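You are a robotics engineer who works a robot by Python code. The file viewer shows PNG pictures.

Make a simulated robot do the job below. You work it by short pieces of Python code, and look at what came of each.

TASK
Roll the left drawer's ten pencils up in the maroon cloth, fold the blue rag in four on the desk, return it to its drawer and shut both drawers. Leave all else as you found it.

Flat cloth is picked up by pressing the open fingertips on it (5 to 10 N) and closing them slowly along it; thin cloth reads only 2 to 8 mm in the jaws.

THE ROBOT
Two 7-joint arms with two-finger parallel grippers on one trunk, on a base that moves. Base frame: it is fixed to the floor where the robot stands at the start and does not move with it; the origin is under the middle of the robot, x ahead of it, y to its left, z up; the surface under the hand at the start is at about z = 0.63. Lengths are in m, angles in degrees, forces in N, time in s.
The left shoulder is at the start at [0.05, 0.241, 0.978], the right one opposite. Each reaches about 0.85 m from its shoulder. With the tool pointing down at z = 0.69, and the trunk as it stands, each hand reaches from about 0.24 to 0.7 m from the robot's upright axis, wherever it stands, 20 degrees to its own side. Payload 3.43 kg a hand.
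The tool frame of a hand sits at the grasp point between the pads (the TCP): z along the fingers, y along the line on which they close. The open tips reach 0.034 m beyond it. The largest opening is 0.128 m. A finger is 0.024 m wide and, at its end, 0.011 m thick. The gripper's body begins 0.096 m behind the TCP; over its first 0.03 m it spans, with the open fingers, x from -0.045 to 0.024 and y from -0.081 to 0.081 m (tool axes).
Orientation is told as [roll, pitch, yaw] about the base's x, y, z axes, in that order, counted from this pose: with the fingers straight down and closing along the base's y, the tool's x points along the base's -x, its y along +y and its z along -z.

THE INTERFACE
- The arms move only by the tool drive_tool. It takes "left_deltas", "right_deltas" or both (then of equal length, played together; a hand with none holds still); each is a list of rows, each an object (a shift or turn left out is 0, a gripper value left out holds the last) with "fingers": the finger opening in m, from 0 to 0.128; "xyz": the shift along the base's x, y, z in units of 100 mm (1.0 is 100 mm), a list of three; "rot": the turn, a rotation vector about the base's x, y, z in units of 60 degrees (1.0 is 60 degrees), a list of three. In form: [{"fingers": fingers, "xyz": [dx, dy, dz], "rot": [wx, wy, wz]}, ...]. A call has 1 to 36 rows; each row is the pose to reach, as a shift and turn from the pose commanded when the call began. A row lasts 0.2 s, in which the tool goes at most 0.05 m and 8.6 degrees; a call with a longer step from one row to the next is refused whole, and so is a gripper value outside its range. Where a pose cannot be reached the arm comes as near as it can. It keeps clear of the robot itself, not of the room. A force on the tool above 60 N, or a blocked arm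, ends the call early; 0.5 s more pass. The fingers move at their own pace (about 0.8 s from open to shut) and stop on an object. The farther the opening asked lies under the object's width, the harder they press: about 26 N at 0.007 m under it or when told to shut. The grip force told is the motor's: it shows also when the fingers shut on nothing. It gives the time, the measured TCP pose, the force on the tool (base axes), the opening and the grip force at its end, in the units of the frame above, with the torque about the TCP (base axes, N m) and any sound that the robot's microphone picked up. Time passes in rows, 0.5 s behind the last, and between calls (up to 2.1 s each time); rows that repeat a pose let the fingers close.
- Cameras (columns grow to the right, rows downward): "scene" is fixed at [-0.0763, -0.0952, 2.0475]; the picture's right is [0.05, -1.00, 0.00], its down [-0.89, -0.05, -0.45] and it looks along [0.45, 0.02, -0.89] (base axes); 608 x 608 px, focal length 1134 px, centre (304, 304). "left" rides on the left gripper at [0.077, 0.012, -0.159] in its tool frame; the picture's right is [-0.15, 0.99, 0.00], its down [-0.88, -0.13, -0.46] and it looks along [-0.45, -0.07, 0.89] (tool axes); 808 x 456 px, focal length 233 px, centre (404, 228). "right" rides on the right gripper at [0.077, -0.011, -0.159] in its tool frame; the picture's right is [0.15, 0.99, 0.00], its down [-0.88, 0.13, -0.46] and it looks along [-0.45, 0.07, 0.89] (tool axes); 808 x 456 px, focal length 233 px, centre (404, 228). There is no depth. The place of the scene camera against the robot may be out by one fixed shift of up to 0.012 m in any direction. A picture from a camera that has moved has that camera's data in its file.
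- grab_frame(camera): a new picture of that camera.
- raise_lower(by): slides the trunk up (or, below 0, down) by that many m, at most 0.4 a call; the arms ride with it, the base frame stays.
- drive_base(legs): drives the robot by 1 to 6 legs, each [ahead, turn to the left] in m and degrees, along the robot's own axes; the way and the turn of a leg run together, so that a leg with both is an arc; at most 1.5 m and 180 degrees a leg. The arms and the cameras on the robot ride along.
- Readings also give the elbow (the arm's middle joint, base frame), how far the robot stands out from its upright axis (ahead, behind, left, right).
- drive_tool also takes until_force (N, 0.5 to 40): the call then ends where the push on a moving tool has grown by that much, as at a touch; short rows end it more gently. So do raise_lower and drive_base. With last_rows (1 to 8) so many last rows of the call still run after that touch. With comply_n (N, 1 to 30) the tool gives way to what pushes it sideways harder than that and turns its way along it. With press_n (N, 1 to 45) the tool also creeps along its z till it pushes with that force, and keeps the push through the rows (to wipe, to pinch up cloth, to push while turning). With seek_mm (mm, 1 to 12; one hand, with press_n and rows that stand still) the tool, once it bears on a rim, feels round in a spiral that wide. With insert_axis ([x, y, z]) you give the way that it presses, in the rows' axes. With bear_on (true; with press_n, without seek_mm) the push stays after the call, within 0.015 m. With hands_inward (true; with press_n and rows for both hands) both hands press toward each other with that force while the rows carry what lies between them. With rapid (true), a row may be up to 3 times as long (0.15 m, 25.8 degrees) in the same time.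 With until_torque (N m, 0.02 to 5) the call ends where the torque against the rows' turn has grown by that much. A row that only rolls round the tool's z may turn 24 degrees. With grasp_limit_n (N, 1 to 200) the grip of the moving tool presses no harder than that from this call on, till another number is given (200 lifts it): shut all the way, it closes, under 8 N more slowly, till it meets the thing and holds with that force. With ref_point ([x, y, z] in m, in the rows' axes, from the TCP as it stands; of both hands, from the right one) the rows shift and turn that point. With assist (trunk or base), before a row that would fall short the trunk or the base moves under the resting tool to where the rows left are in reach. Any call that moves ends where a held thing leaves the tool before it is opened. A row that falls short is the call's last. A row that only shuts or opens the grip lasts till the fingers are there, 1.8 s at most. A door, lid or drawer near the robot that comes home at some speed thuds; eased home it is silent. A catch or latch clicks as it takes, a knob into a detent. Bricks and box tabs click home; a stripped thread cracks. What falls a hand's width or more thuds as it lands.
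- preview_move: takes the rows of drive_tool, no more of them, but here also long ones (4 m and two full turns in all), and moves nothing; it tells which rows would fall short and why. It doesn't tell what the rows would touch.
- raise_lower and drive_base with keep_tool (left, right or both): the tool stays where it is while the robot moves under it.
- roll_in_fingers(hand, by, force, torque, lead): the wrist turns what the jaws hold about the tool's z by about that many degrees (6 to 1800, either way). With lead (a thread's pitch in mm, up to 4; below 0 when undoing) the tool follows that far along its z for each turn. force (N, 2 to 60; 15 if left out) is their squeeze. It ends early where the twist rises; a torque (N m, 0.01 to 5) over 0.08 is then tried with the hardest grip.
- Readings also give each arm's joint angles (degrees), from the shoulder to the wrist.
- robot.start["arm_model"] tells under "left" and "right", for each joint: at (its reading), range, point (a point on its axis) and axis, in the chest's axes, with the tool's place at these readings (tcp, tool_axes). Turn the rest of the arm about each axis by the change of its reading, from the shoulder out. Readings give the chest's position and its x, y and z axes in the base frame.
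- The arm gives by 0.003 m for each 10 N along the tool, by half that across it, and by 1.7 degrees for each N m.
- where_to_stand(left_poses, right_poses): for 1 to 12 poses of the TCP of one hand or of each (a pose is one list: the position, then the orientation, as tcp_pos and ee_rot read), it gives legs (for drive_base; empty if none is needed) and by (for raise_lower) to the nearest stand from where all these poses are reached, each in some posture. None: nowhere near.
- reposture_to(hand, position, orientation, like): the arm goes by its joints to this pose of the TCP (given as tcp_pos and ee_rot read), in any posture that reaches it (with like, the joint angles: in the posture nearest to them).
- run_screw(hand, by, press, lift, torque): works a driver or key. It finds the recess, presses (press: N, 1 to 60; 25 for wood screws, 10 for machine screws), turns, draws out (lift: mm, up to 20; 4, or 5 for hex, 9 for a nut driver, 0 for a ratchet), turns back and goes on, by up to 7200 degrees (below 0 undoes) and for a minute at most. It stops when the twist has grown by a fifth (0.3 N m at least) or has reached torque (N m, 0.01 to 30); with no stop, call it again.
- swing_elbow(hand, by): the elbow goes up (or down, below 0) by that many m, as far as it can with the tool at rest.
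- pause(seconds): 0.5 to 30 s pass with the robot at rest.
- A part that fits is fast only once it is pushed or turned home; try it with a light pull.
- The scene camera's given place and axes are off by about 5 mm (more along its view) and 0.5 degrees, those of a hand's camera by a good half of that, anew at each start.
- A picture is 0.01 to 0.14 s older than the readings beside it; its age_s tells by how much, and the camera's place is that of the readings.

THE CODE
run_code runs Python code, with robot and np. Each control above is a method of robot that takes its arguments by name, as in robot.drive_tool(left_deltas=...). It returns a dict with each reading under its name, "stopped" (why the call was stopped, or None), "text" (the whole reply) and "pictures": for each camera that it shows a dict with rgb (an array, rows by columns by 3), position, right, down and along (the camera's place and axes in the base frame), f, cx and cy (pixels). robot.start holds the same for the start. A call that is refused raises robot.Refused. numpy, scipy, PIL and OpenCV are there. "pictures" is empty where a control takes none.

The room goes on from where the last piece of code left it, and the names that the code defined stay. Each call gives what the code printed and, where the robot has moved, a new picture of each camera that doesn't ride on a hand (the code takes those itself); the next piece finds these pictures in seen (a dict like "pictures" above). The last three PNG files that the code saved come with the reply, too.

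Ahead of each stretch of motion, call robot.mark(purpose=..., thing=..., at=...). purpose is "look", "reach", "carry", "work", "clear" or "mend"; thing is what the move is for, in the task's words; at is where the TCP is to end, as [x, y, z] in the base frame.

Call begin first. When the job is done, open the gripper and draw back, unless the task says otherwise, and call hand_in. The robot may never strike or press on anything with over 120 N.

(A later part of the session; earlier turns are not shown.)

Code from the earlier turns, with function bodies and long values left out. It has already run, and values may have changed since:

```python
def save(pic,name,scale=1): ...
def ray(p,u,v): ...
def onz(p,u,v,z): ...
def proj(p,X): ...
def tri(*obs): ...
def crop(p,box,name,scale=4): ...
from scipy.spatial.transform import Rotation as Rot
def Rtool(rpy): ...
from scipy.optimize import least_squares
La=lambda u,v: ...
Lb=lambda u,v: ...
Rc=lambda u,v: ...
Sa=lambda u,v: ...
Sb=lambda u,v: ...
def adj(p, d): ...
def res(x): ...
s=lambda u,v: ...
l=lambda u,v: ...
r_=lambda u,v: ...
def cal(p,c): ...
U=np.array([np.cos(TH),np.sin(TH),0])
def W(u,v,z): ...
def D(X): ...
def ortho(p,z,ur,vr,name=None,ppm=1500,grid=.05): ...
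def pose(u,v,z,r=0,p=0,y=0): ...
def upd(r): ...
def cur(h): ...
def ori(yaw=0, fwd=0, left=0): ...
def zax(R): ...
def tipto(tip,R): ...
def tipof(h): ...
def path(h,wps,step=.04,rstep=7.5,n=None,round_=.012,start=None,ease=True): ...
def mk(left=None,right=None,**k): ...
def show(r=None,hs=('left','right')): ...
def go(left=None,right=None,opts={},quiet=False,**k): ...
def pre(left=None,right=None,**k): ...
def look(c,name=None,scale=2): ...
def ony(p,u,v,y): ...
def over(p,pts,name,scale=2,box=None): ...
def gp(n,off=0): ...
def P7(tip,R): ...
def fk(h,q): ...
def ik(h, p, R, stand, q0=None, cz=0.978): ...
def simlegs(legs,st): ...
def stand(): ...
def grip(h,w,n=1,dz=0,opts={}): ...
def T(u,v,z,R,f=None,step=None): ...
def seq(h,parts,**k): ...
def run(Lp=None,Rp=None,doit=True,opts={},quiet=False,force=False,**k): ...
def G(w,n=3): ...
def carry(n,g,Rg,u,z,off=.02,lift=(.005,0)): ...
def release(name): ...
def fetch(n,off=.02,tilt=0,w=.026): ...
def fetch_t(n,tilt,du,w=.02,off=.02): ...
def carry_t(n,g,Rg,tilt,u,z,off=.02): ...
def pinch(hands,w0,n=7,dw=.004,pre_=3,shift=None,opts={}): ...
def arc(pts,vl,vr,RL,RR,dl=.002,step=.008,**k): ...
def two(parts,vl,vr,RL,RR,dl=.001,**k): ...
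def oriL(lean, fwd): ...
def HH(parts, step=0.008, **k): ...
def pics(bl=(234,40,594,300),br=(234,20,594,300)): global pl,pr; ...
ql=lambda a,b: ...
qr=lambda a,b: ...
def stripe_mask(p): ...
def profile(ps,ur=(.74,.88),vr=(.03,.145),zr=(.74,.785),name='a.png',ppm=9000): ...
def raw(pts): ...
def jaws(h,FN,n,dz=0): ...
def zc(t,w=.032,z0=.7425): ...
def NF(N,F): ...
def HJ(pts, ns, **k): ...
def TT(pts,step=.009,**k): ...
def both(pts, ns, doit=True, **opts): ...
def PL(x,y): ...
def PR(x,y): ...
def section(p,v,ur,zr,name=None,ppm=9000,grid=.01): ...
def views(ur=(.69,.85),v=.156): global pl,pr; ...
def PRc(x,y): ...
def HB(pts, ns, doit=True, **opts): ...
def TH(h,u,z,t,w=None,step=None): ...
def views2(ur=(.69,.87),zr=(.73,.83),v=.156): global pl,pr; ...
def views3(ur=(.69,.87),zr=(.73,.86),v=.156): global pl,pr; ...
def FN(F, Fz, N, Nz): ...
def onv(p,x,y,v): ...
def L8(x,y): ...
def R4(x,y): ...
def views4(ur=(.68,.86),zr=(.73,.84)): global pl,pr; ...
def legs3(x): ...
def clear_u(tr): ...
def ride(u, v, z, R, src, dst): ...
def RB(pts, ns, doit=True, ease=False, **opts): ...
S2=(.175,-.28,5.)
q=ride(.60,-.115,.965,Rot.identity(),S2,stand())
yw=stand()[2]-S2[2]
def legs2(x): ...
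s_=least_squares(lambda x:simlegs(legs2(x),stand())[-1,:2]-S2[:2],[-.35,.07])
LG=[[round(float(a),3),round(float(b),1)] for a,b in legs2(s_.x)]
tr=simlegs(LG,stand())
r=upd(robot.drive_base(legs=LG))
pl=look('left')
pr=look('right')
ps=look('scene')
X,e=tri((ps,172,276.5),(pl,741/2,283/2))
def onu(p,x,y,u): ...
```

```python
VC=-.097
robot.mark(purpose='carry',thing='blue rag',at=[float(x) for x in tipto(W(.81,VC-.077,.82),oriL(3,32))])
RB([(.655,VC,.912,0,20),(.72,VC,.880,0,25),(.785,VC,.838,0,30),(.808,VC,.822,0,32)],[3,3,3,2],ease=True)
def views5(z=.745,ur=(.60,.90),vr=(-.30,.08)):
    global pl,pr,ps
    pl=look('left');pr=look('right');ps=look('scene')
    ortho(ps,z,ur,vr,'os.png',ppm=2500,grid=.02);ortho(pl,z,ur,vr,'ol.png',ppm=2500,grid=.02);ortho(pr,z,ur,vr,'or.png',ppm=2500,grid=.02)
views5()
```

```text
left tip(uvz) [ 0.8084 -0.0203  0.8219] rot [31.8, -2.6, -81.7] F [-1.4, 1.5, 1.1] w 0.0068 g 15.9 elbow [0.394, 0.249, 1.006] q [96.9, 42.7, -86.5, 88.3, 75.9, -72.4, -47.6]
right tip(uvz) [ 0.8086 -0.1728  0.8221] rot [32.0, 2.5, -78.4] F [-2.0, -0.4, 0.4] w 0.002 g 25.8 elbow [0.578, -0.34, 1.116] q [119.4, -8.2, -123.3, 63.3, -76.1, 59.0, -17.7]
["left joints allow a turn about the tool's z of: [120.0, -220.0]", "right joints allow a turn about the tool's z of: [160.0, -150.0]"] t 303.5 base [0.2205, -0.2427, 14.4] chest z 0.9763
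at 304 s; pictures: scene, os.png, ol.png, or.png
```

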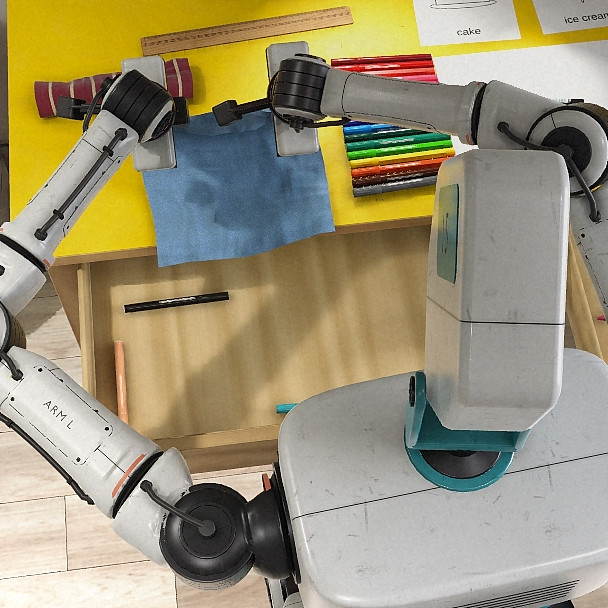

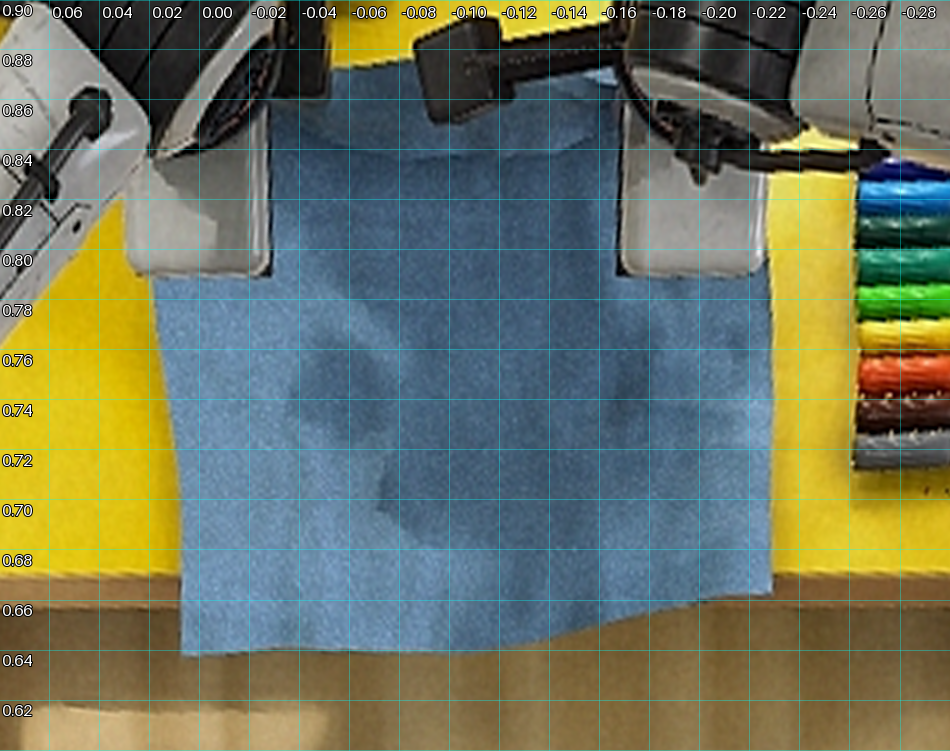

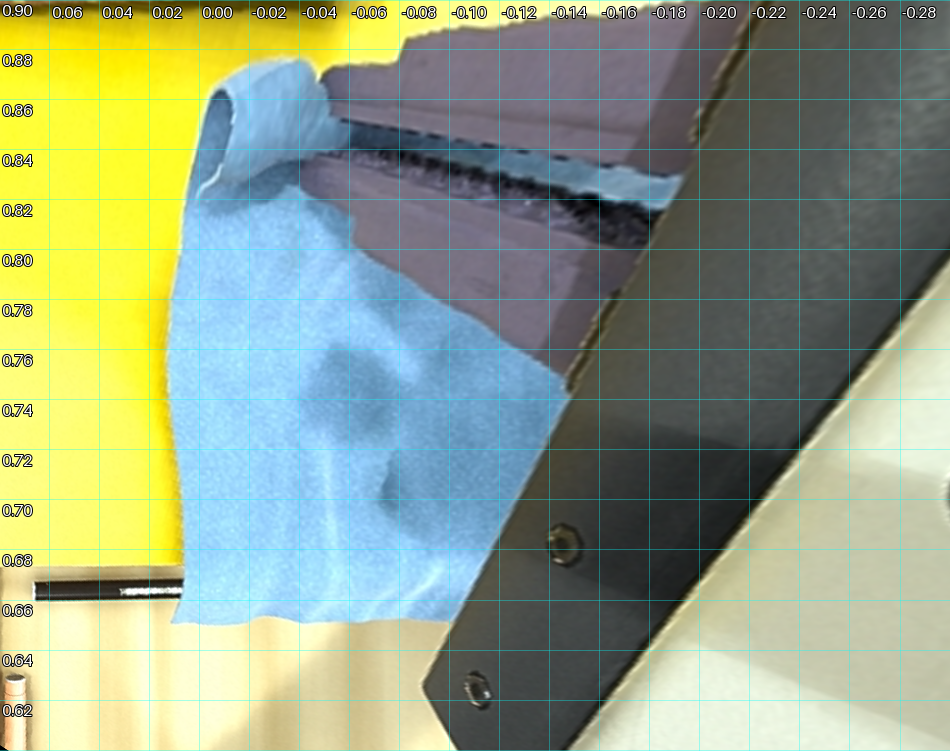

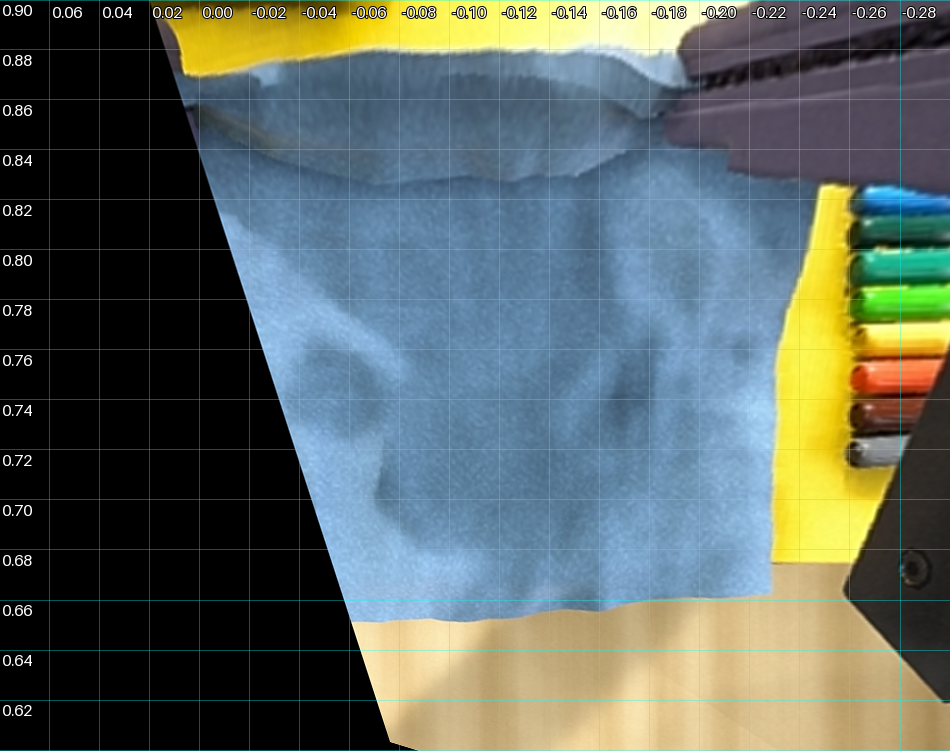

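```python
robot.mark(purpose='work',thing='blue rag',at=[float(x) for x in tipto(W(.68,VC-.077,.755),oriL(3,30))])
RB([(.817,VC+.002,.820,-4.5,33),(.795,VC,.830,-4.5,31),(.765,VC-.002,.838,-4,28)],[2,2,2],ease=True)
views5()
```

```text
left tip(uvz) [ 0.77   -0.0228  0.8375] rot [28.3, -2.7, -85.4] F [1.1, 1.0, 0.0] w 0.0068 g 15.8 elbow [0.378, 0.259, 1.017] q [99.9, 46.0, -86.1, 93.1, 82.1, -76.8, -50.7]
right tip(uvz) [ 0.7598 -0.1756  0.8382] rot [28.2, 2.7, -82.7] F [0.0, 0.3, -1.0] w 0.002 g 26.0 elbow [0.574, -0.352, 1.133] q [122.6, -6.1, -117.7, 70.1, -75.8, 66.3, -10.3]
["left joints allow a turn about the tool's z of: [120.0, -220.0]", "right joints allow a turn about the tool's z of: [180.0, -160.0]"] t 305.7 base [0.2205, -0.2427, 14.4] chest z 0.9762
at 306 s; pictures: scene, os.png, ol.png, or.png
```

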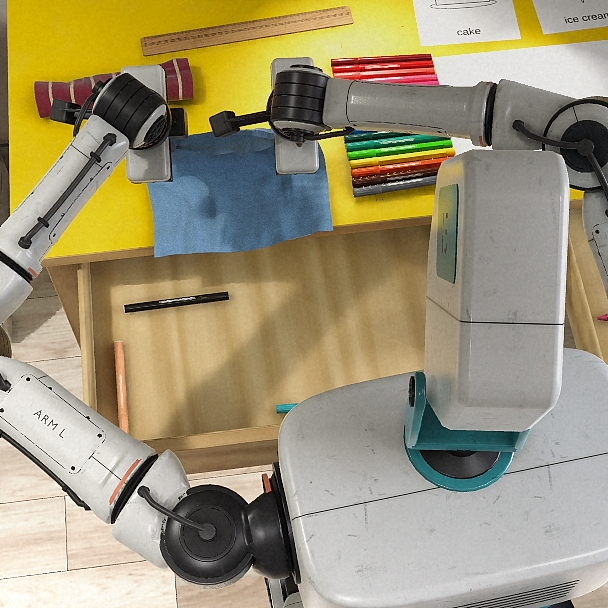

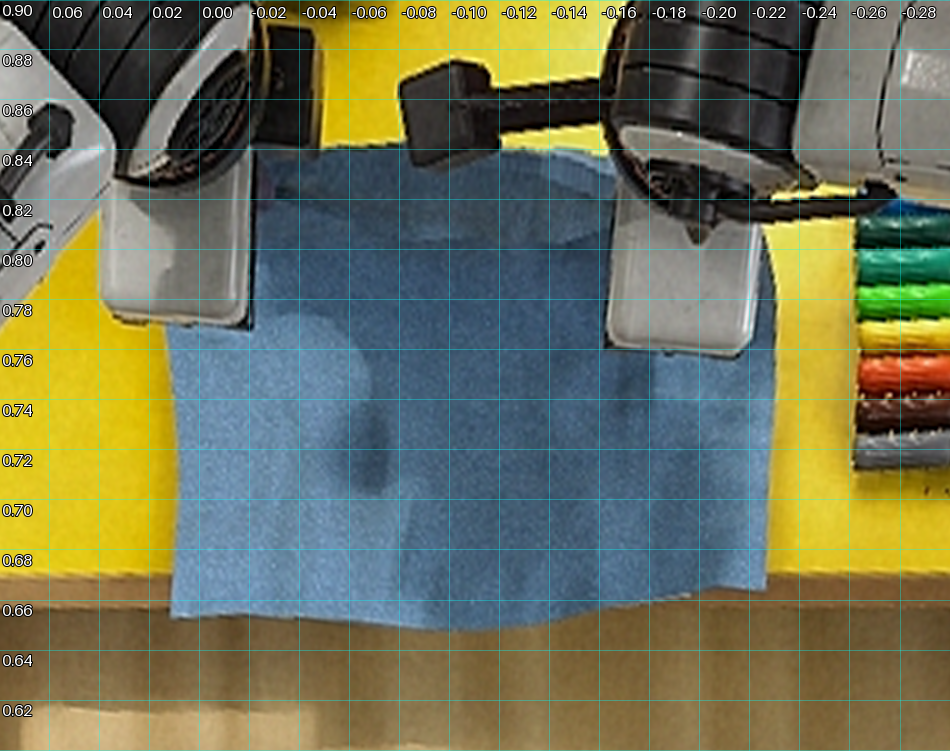

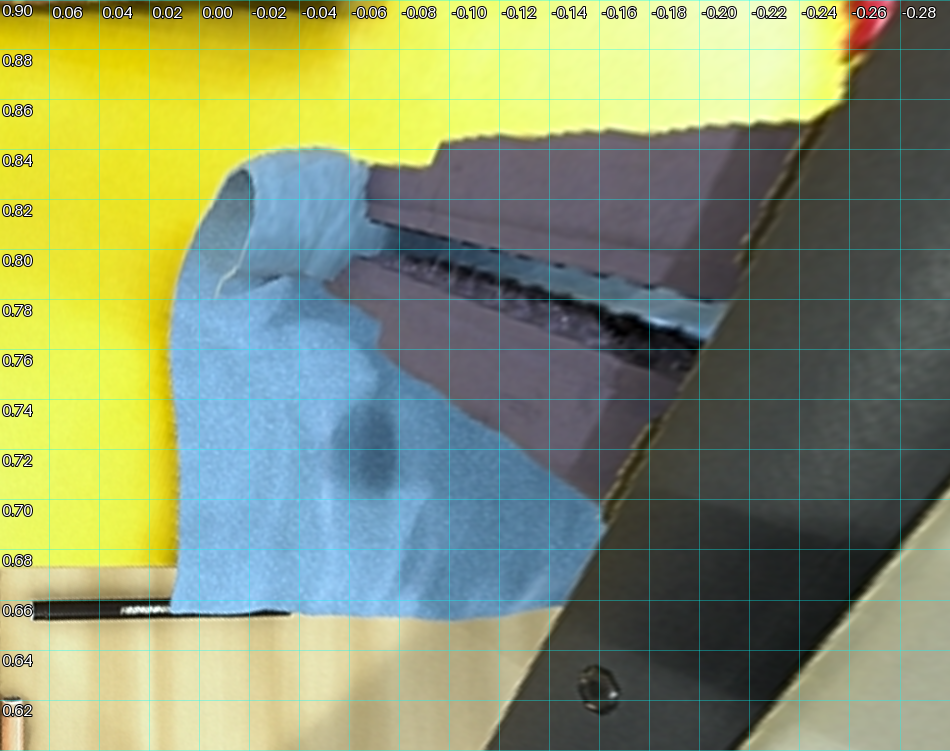

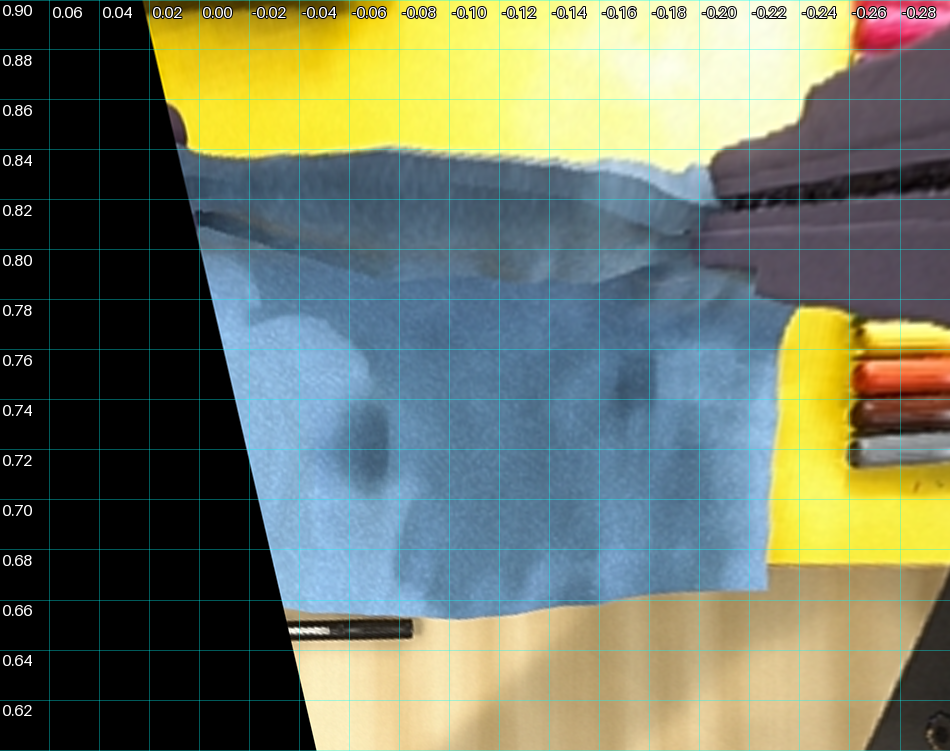

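```python
RB([(.735,-.102,.820,-2,28),(.708,-.105,.788,0,29),(.690,-.107,.757,2,30)],[2,2,3],ease=True)
views5()
```

```text
left tip(uvz) [ 0.687  -0.0304  0.7576] rot [30.0, -2.7, -79.4] F [0.8, 1.0, 1.8] w 0.0068 g 16.4 elbow [0.332, 0.286, 0.989] q [94.2, 56.2, -92.0, 118.8, 67.7, -73.0, -26.7]
right tip(uvz) [ 0.6922 -0.1833  0.7561] rot [30.0, 2.8, -76.4] F [-0.5, -0.6, -0.1] w 0.002 g 26.0 elbow [0.575, -0.364, 1.139] q [124.0, -4.2, -123.5, 94.5, -88.5, 54.1, 9.2]
["left joints allow a turn about the tool's z of: [150.0, -230.0]", "right joints allow a turn about the tool's z of: [160.0, -180.0]"] t 308.0 base [0.2205, -0.2427, 14.4] chest z 0.9762
at 308 s; pictures: scene, os.png, ol.png, or.png
```

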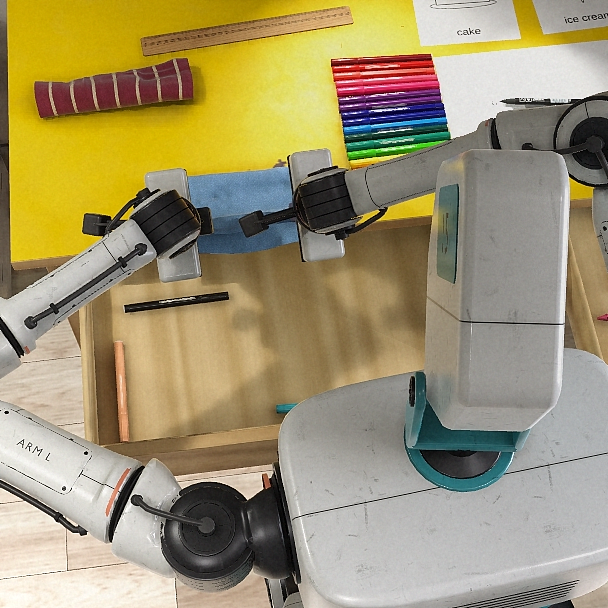

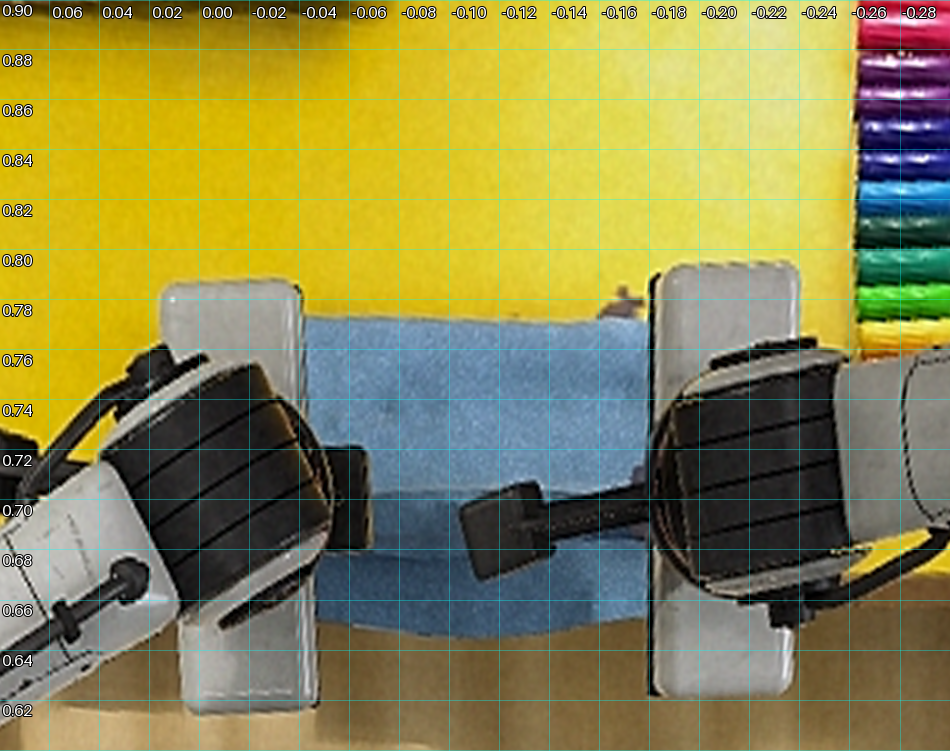

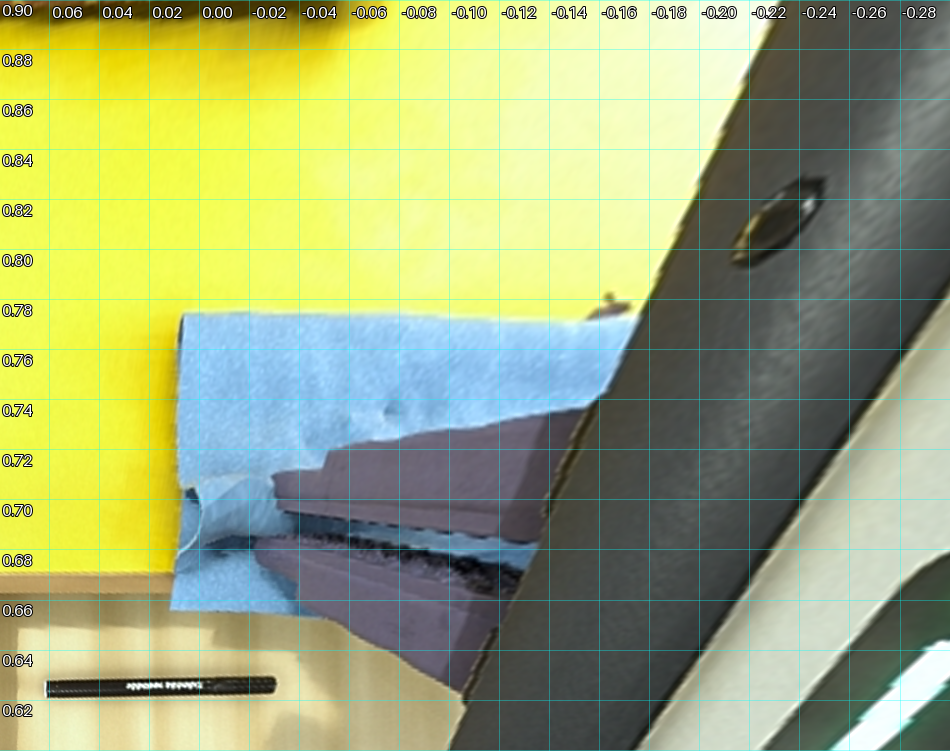

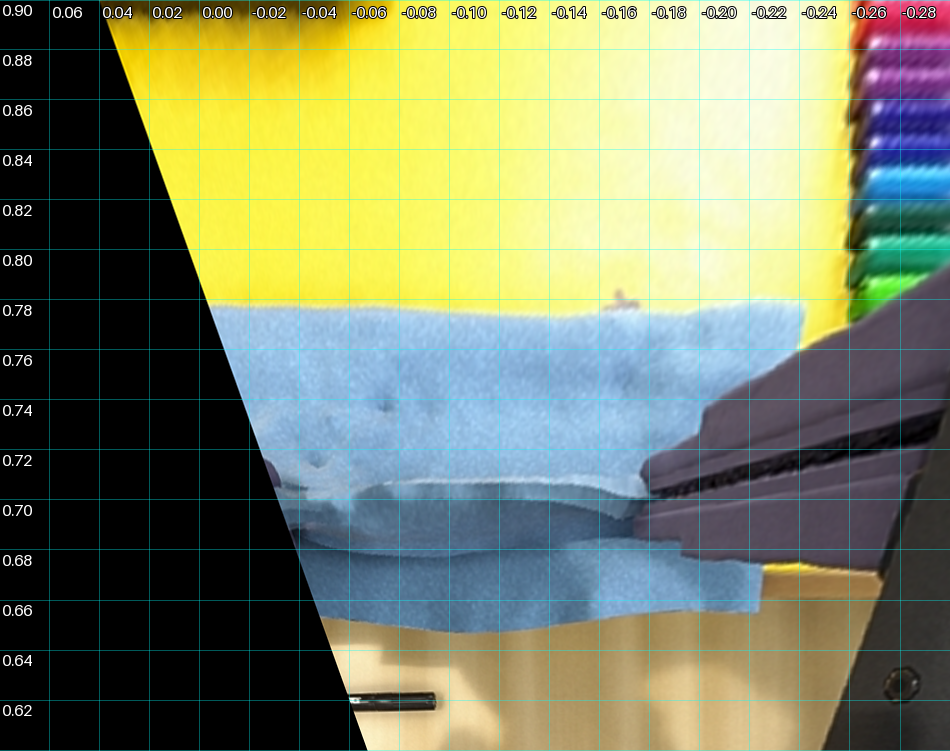

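```python
views5(.745,(.60,.90),(-.30,.08)); show()
```

```text
left tip(uvz) [ 0.687  -0.0304  0.7576] rot [30.0, -2.7, -79.4] F [0.8, 1.0, 1.8] w 0.0068 g 16.4 elbow [0.332, 0.286, 0.989] q [94.2, 56.2, -92.0, 118.8, 67.7, -73.0, -26.7]
right tip(uvz) [ 0.6922 -0.1833  0.7561] rot [30.0, 2.8, -76.4] F [-0.5, -0.6, -0.1] w 0.002 g 26.0 elbow [0.575, -0.364, 1.139] q [124.0, -4.2, -123.5, 94.5, -88.5, 54.1, 9.2]
at 308 s; pictures: os.png, ol.png, or.png
```

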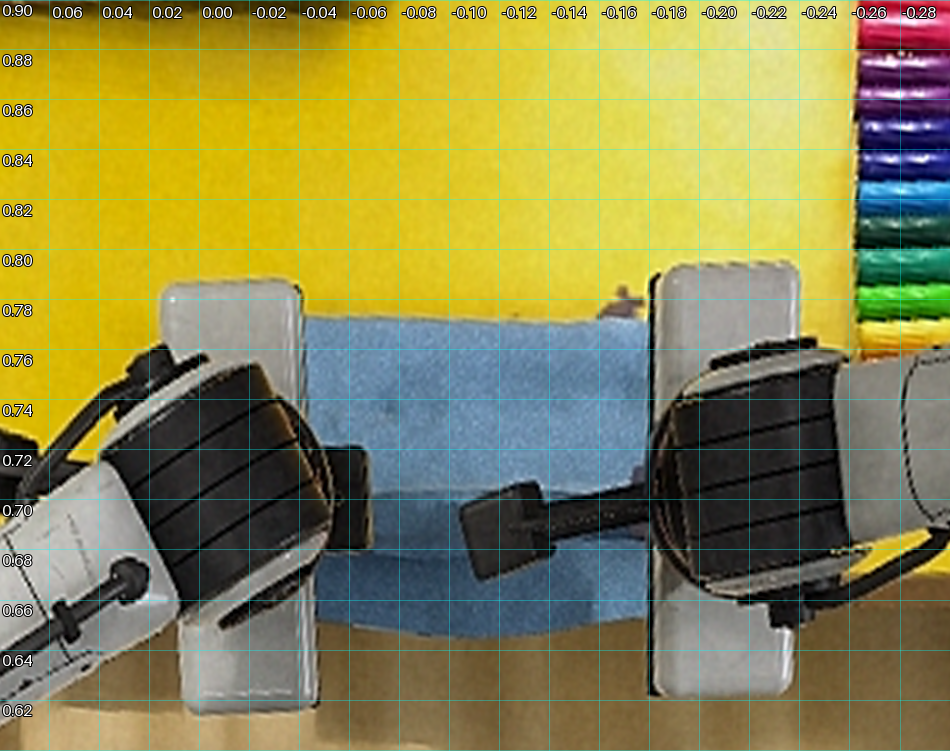

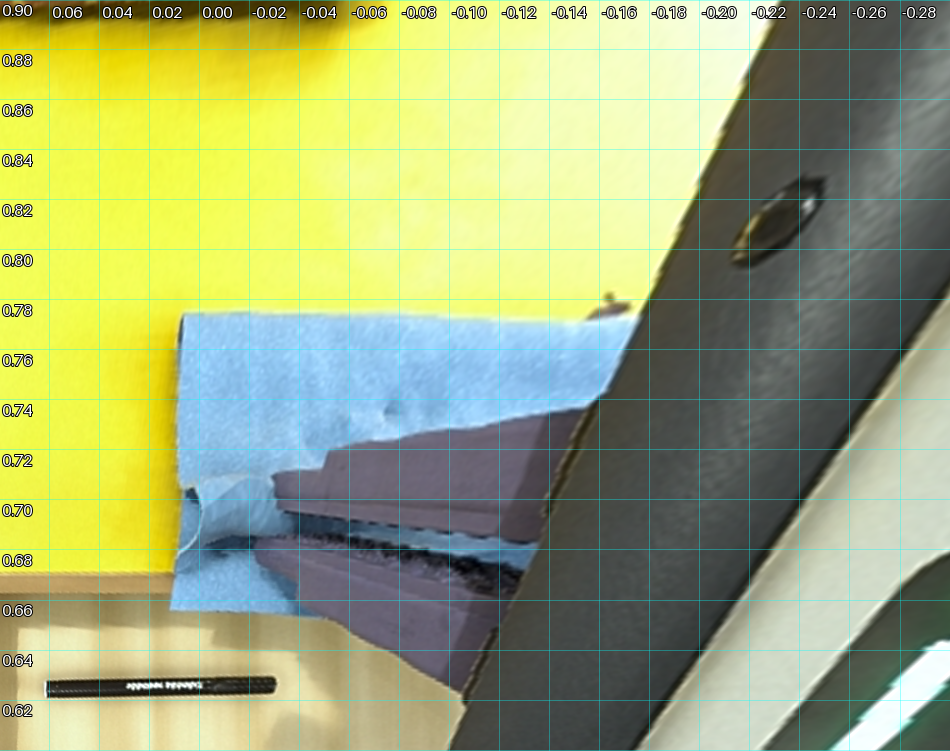

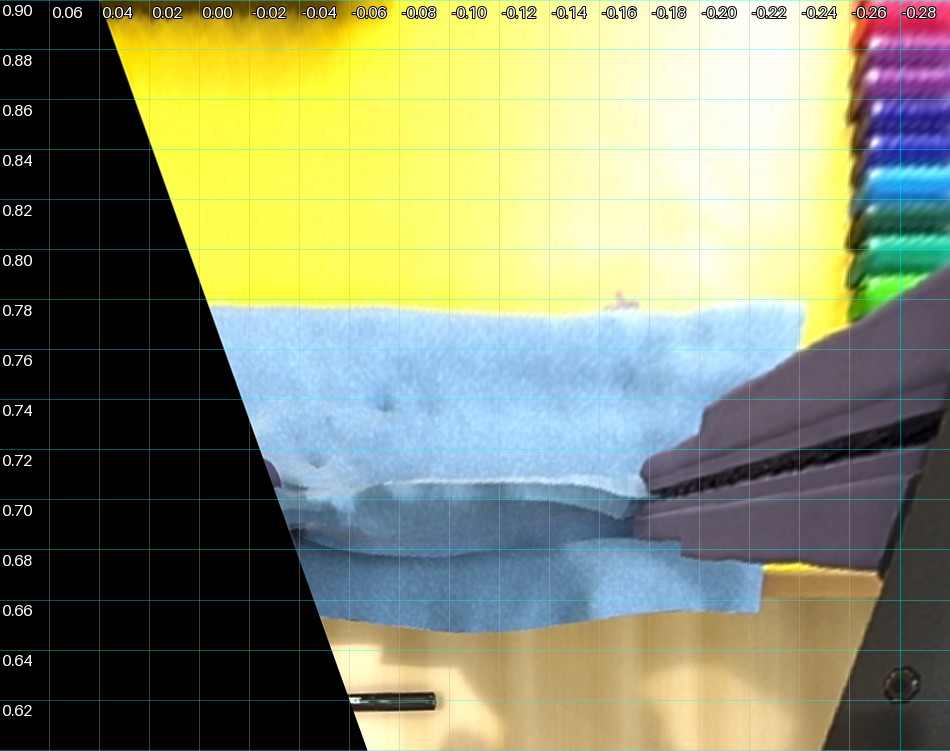

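```python
save(ps,'s.png',2);save(pl,'l.png',2);save(pr,'r.png',2)
```

```text
at 308 s; pictures: s.png, l.png, r.png
```

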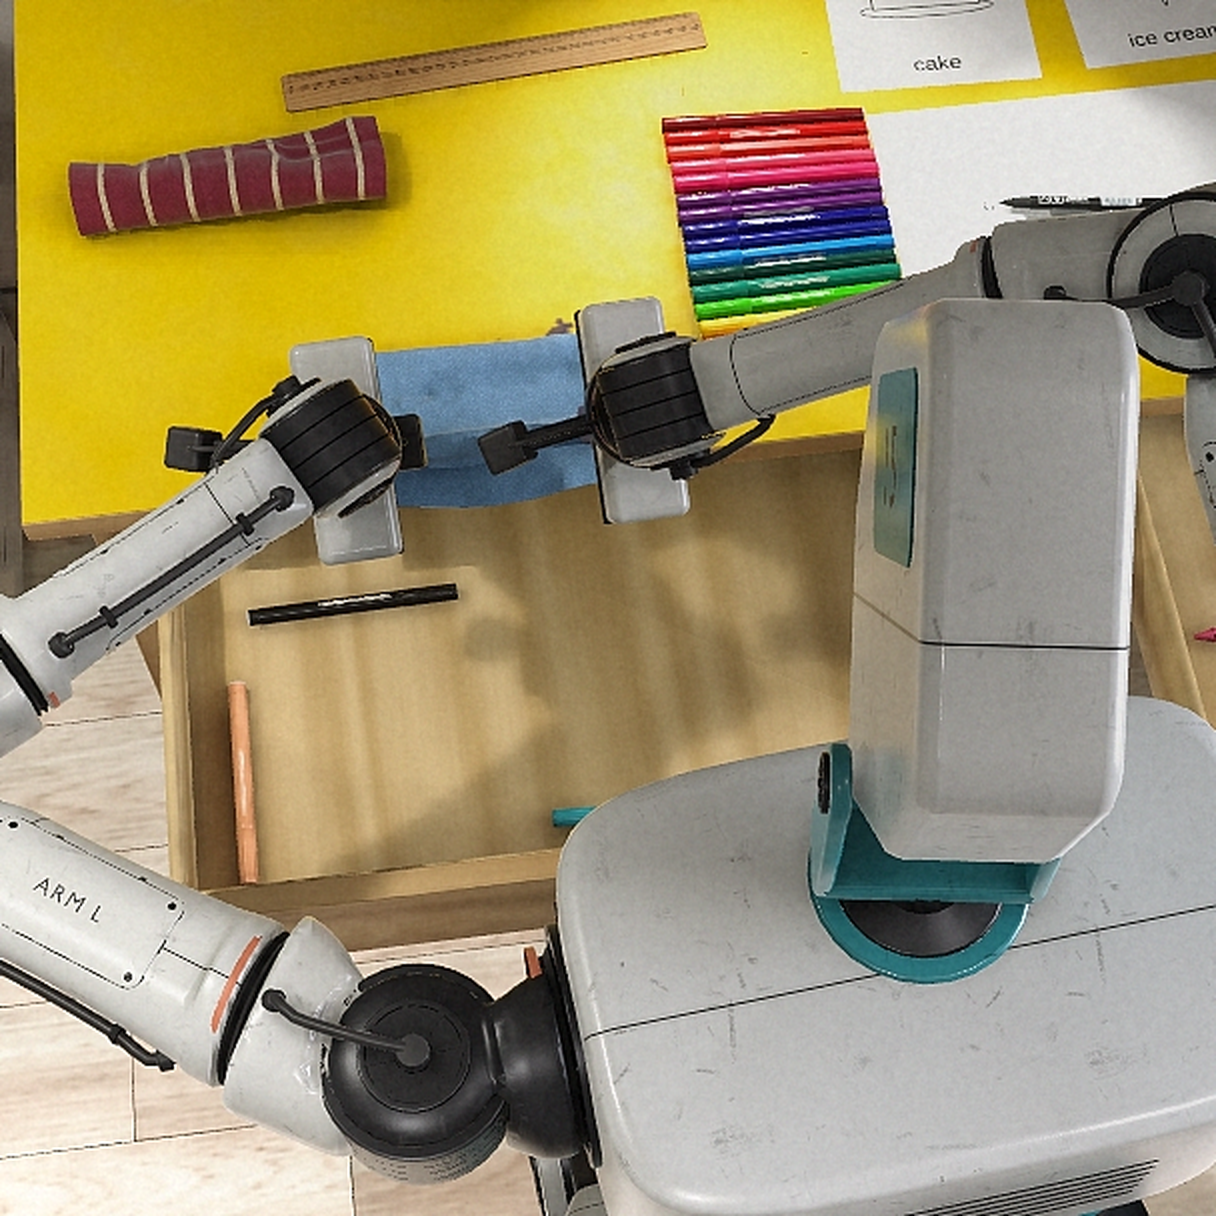

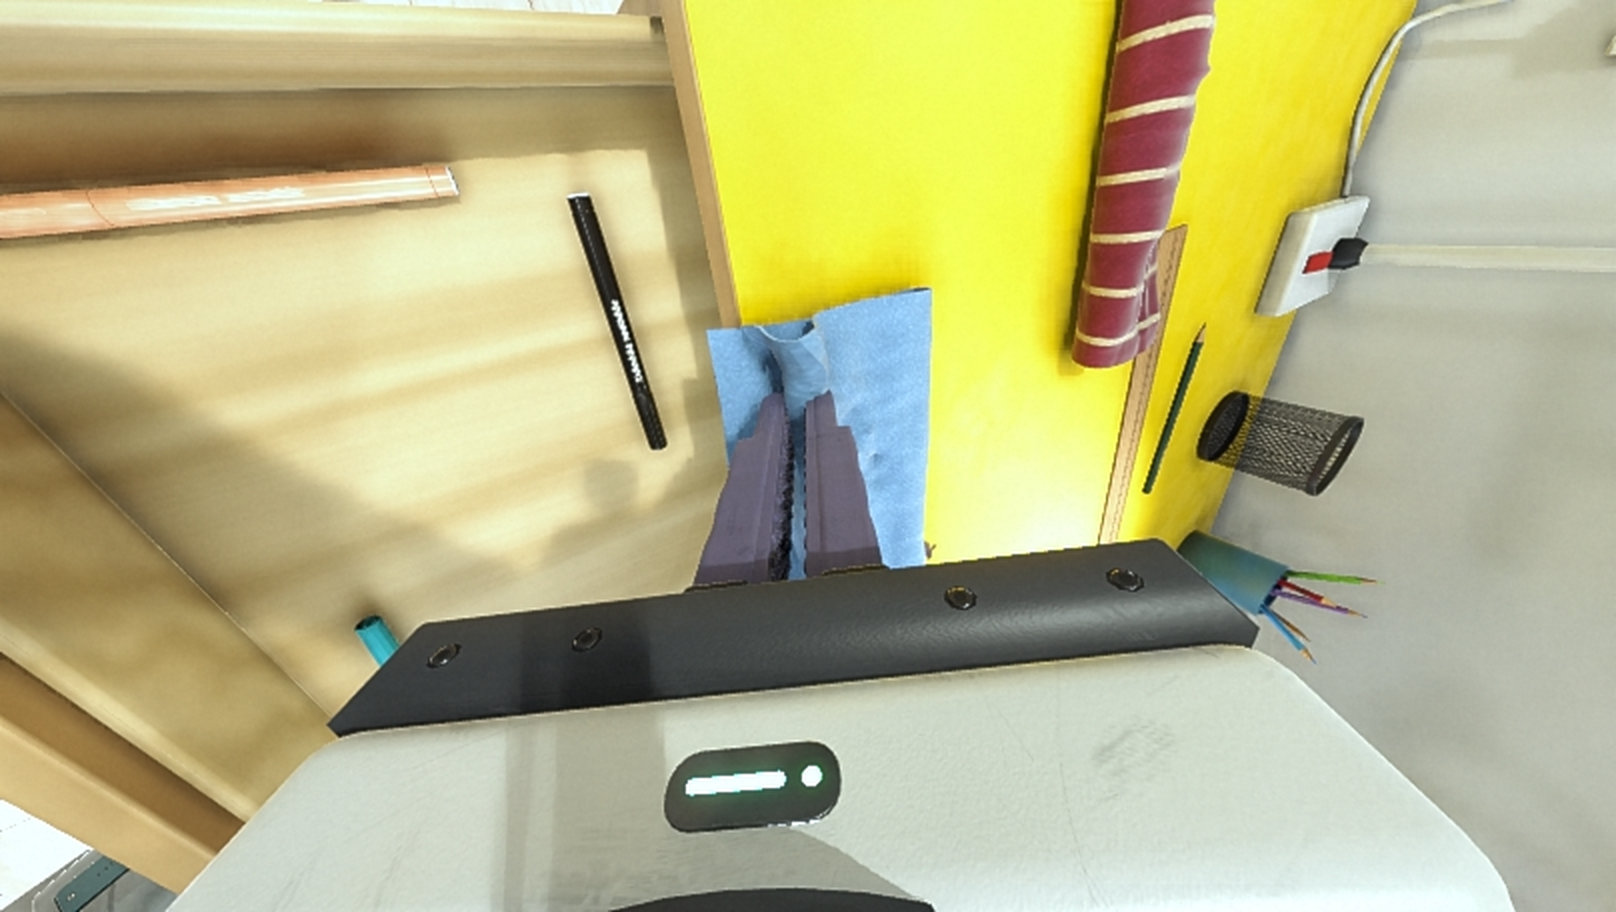

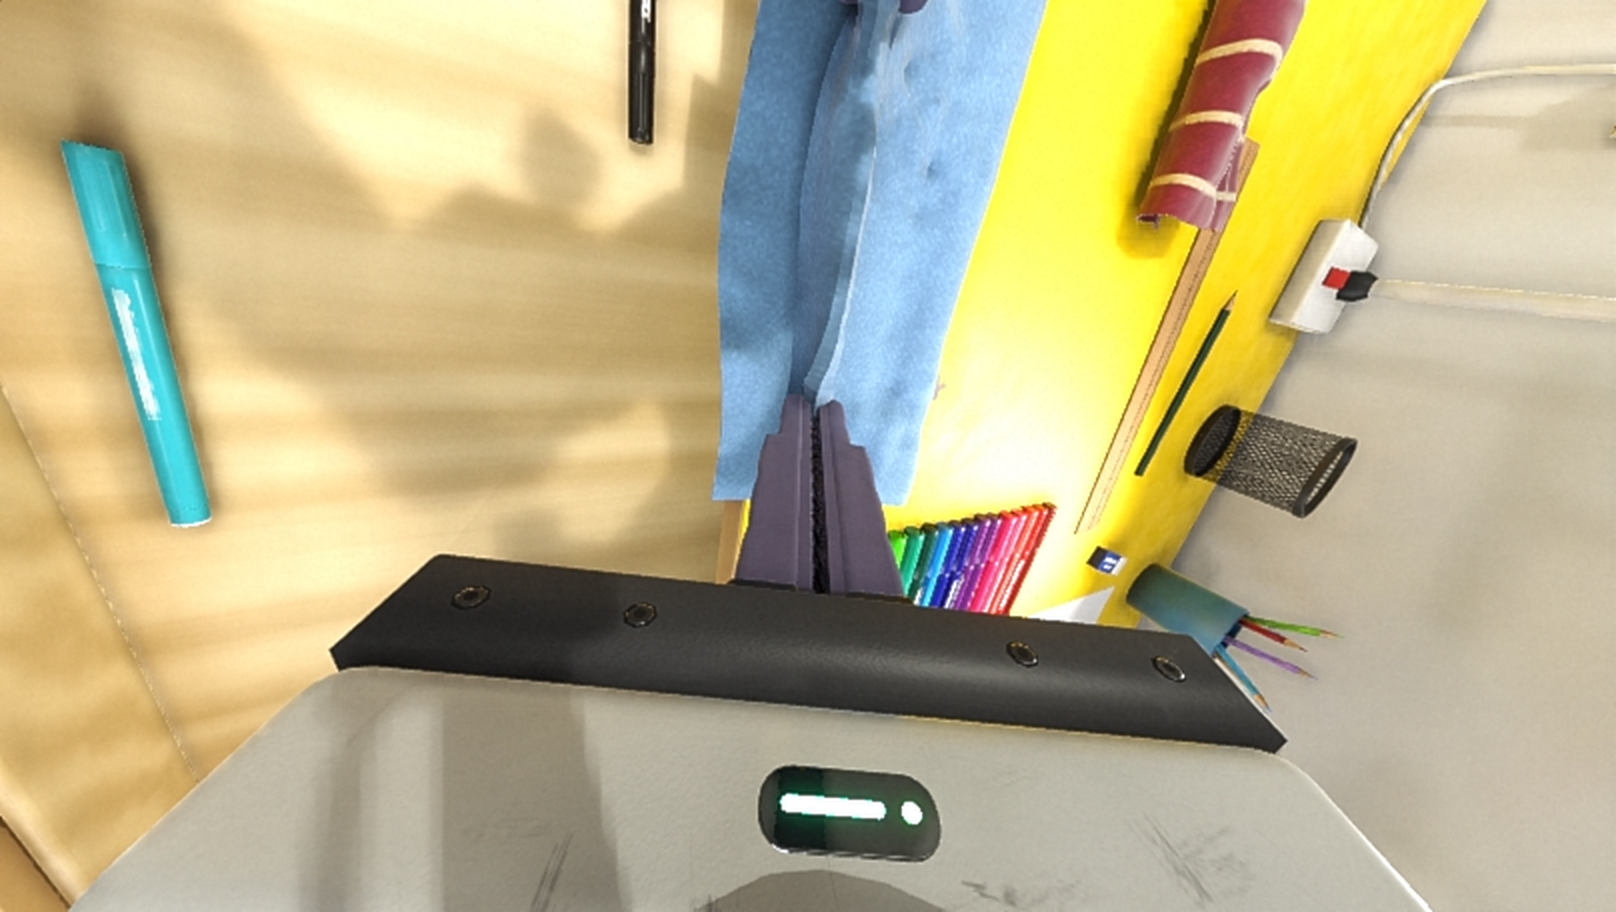

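```python
robot.mark(purpose='clear',thing='blue rag',at=(cur('right')[0]+W(-.035,0,.06)).round(3).tolist())
rows=raw([(-.003,0,.016),(-.003,0,.016),(-.004,.001,.016),(-.008,.008,.022),(-.016,.022,.032),(-.026,.04,.04),(-.035,.06,.044)])
r=upd(robot.drive_tool(left_deltas=rows,right_deltas=rows));show(r)
views5(.745,(.60,.90),(-.30,.08))
```

```text
left tip(uvz) [ 0.6519 -0.0295  0.8179] rot [30.1, -2.7, -79.3] F [0.2, 0.5, -0.1] w 0.0438 g 0.0 elbow [0.313, 0.292, 1.009] q [100.5, 59.4, -86.4, 124.9, 76.1, -81.0, -26.3]
right tip(uvz) [ 0.6571 -0.1841  0.8167] rot [30.1, 2.4, -76.4] F [-1.2, 0.3, 0.9] w 0.044 g 0.0 elbow [0.556, -0.383, 1.174] q [131.3, -1.4, -116.6, 99.1, -82.3, 60.4, 7.9]
["left joints allow a turn about the tool's z of: [140.0, -200.0]", "right joints allow a turn about the tool's z of: [170.0, -180.0]"] t 309.8 base [0.2205, -0.2427, 14.4] chest z 0.9761
at 310 s; pictures: scene, os.png, ol.png, or.png
```

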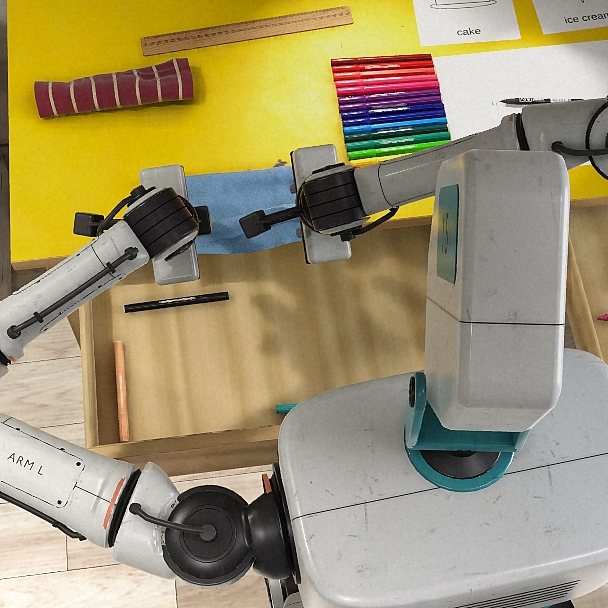

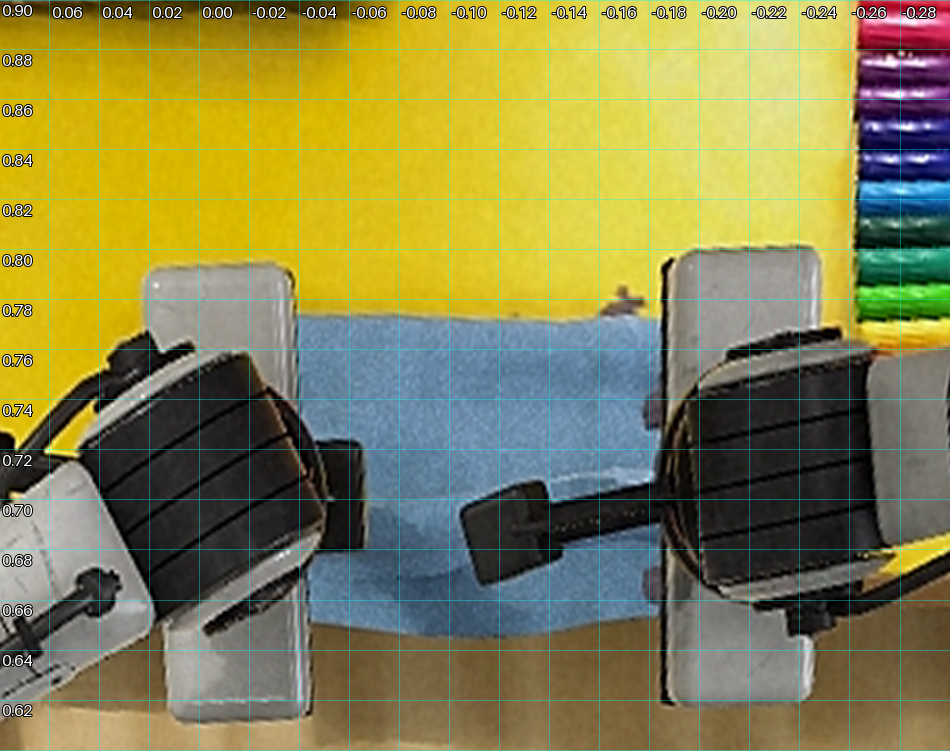

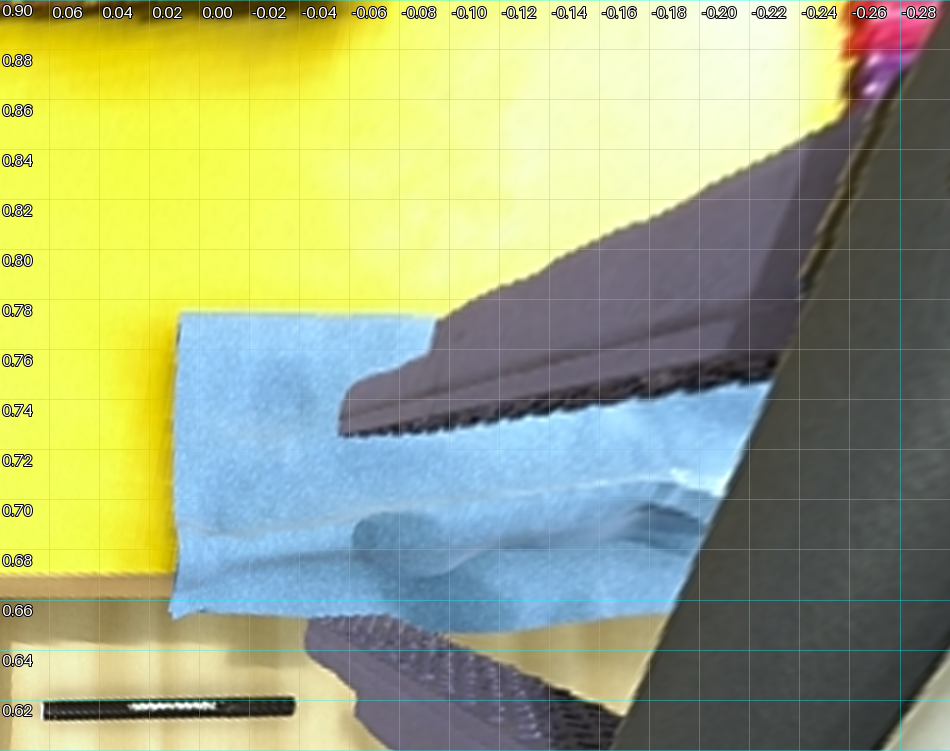

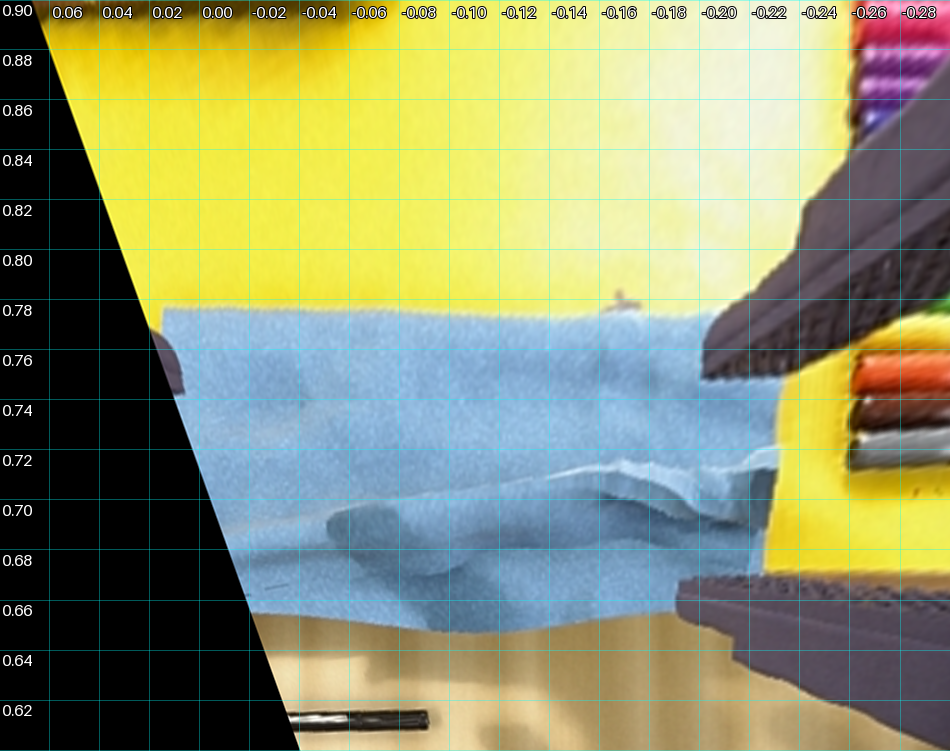

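```python
q=proj(pr,W(.70,-.17,.745));print(q)
x,y=int(q[0]),int(q[1]);crop(pr,(x-90,y-120,x+90,y+80),'a.png',6)
q=proj(pl,W(.70,-.11,.745));print(q)
x,y=int(q[0]),int(q[1]);crop(pl,(x-90,y-120,x+90,y+80),'b.png',6)
q=proj(ps,W(.70,-.13,.745));x,y=int(q[0]),int(q[1]);crop(ps,(x-70,y-60,x+70,y+60),'c.png',8)
```

```text
[407.09057943 178.4609646 ]
[411.46464836 234.74011872]
at 310 s; pictures: a.png, b.png, c.png
```

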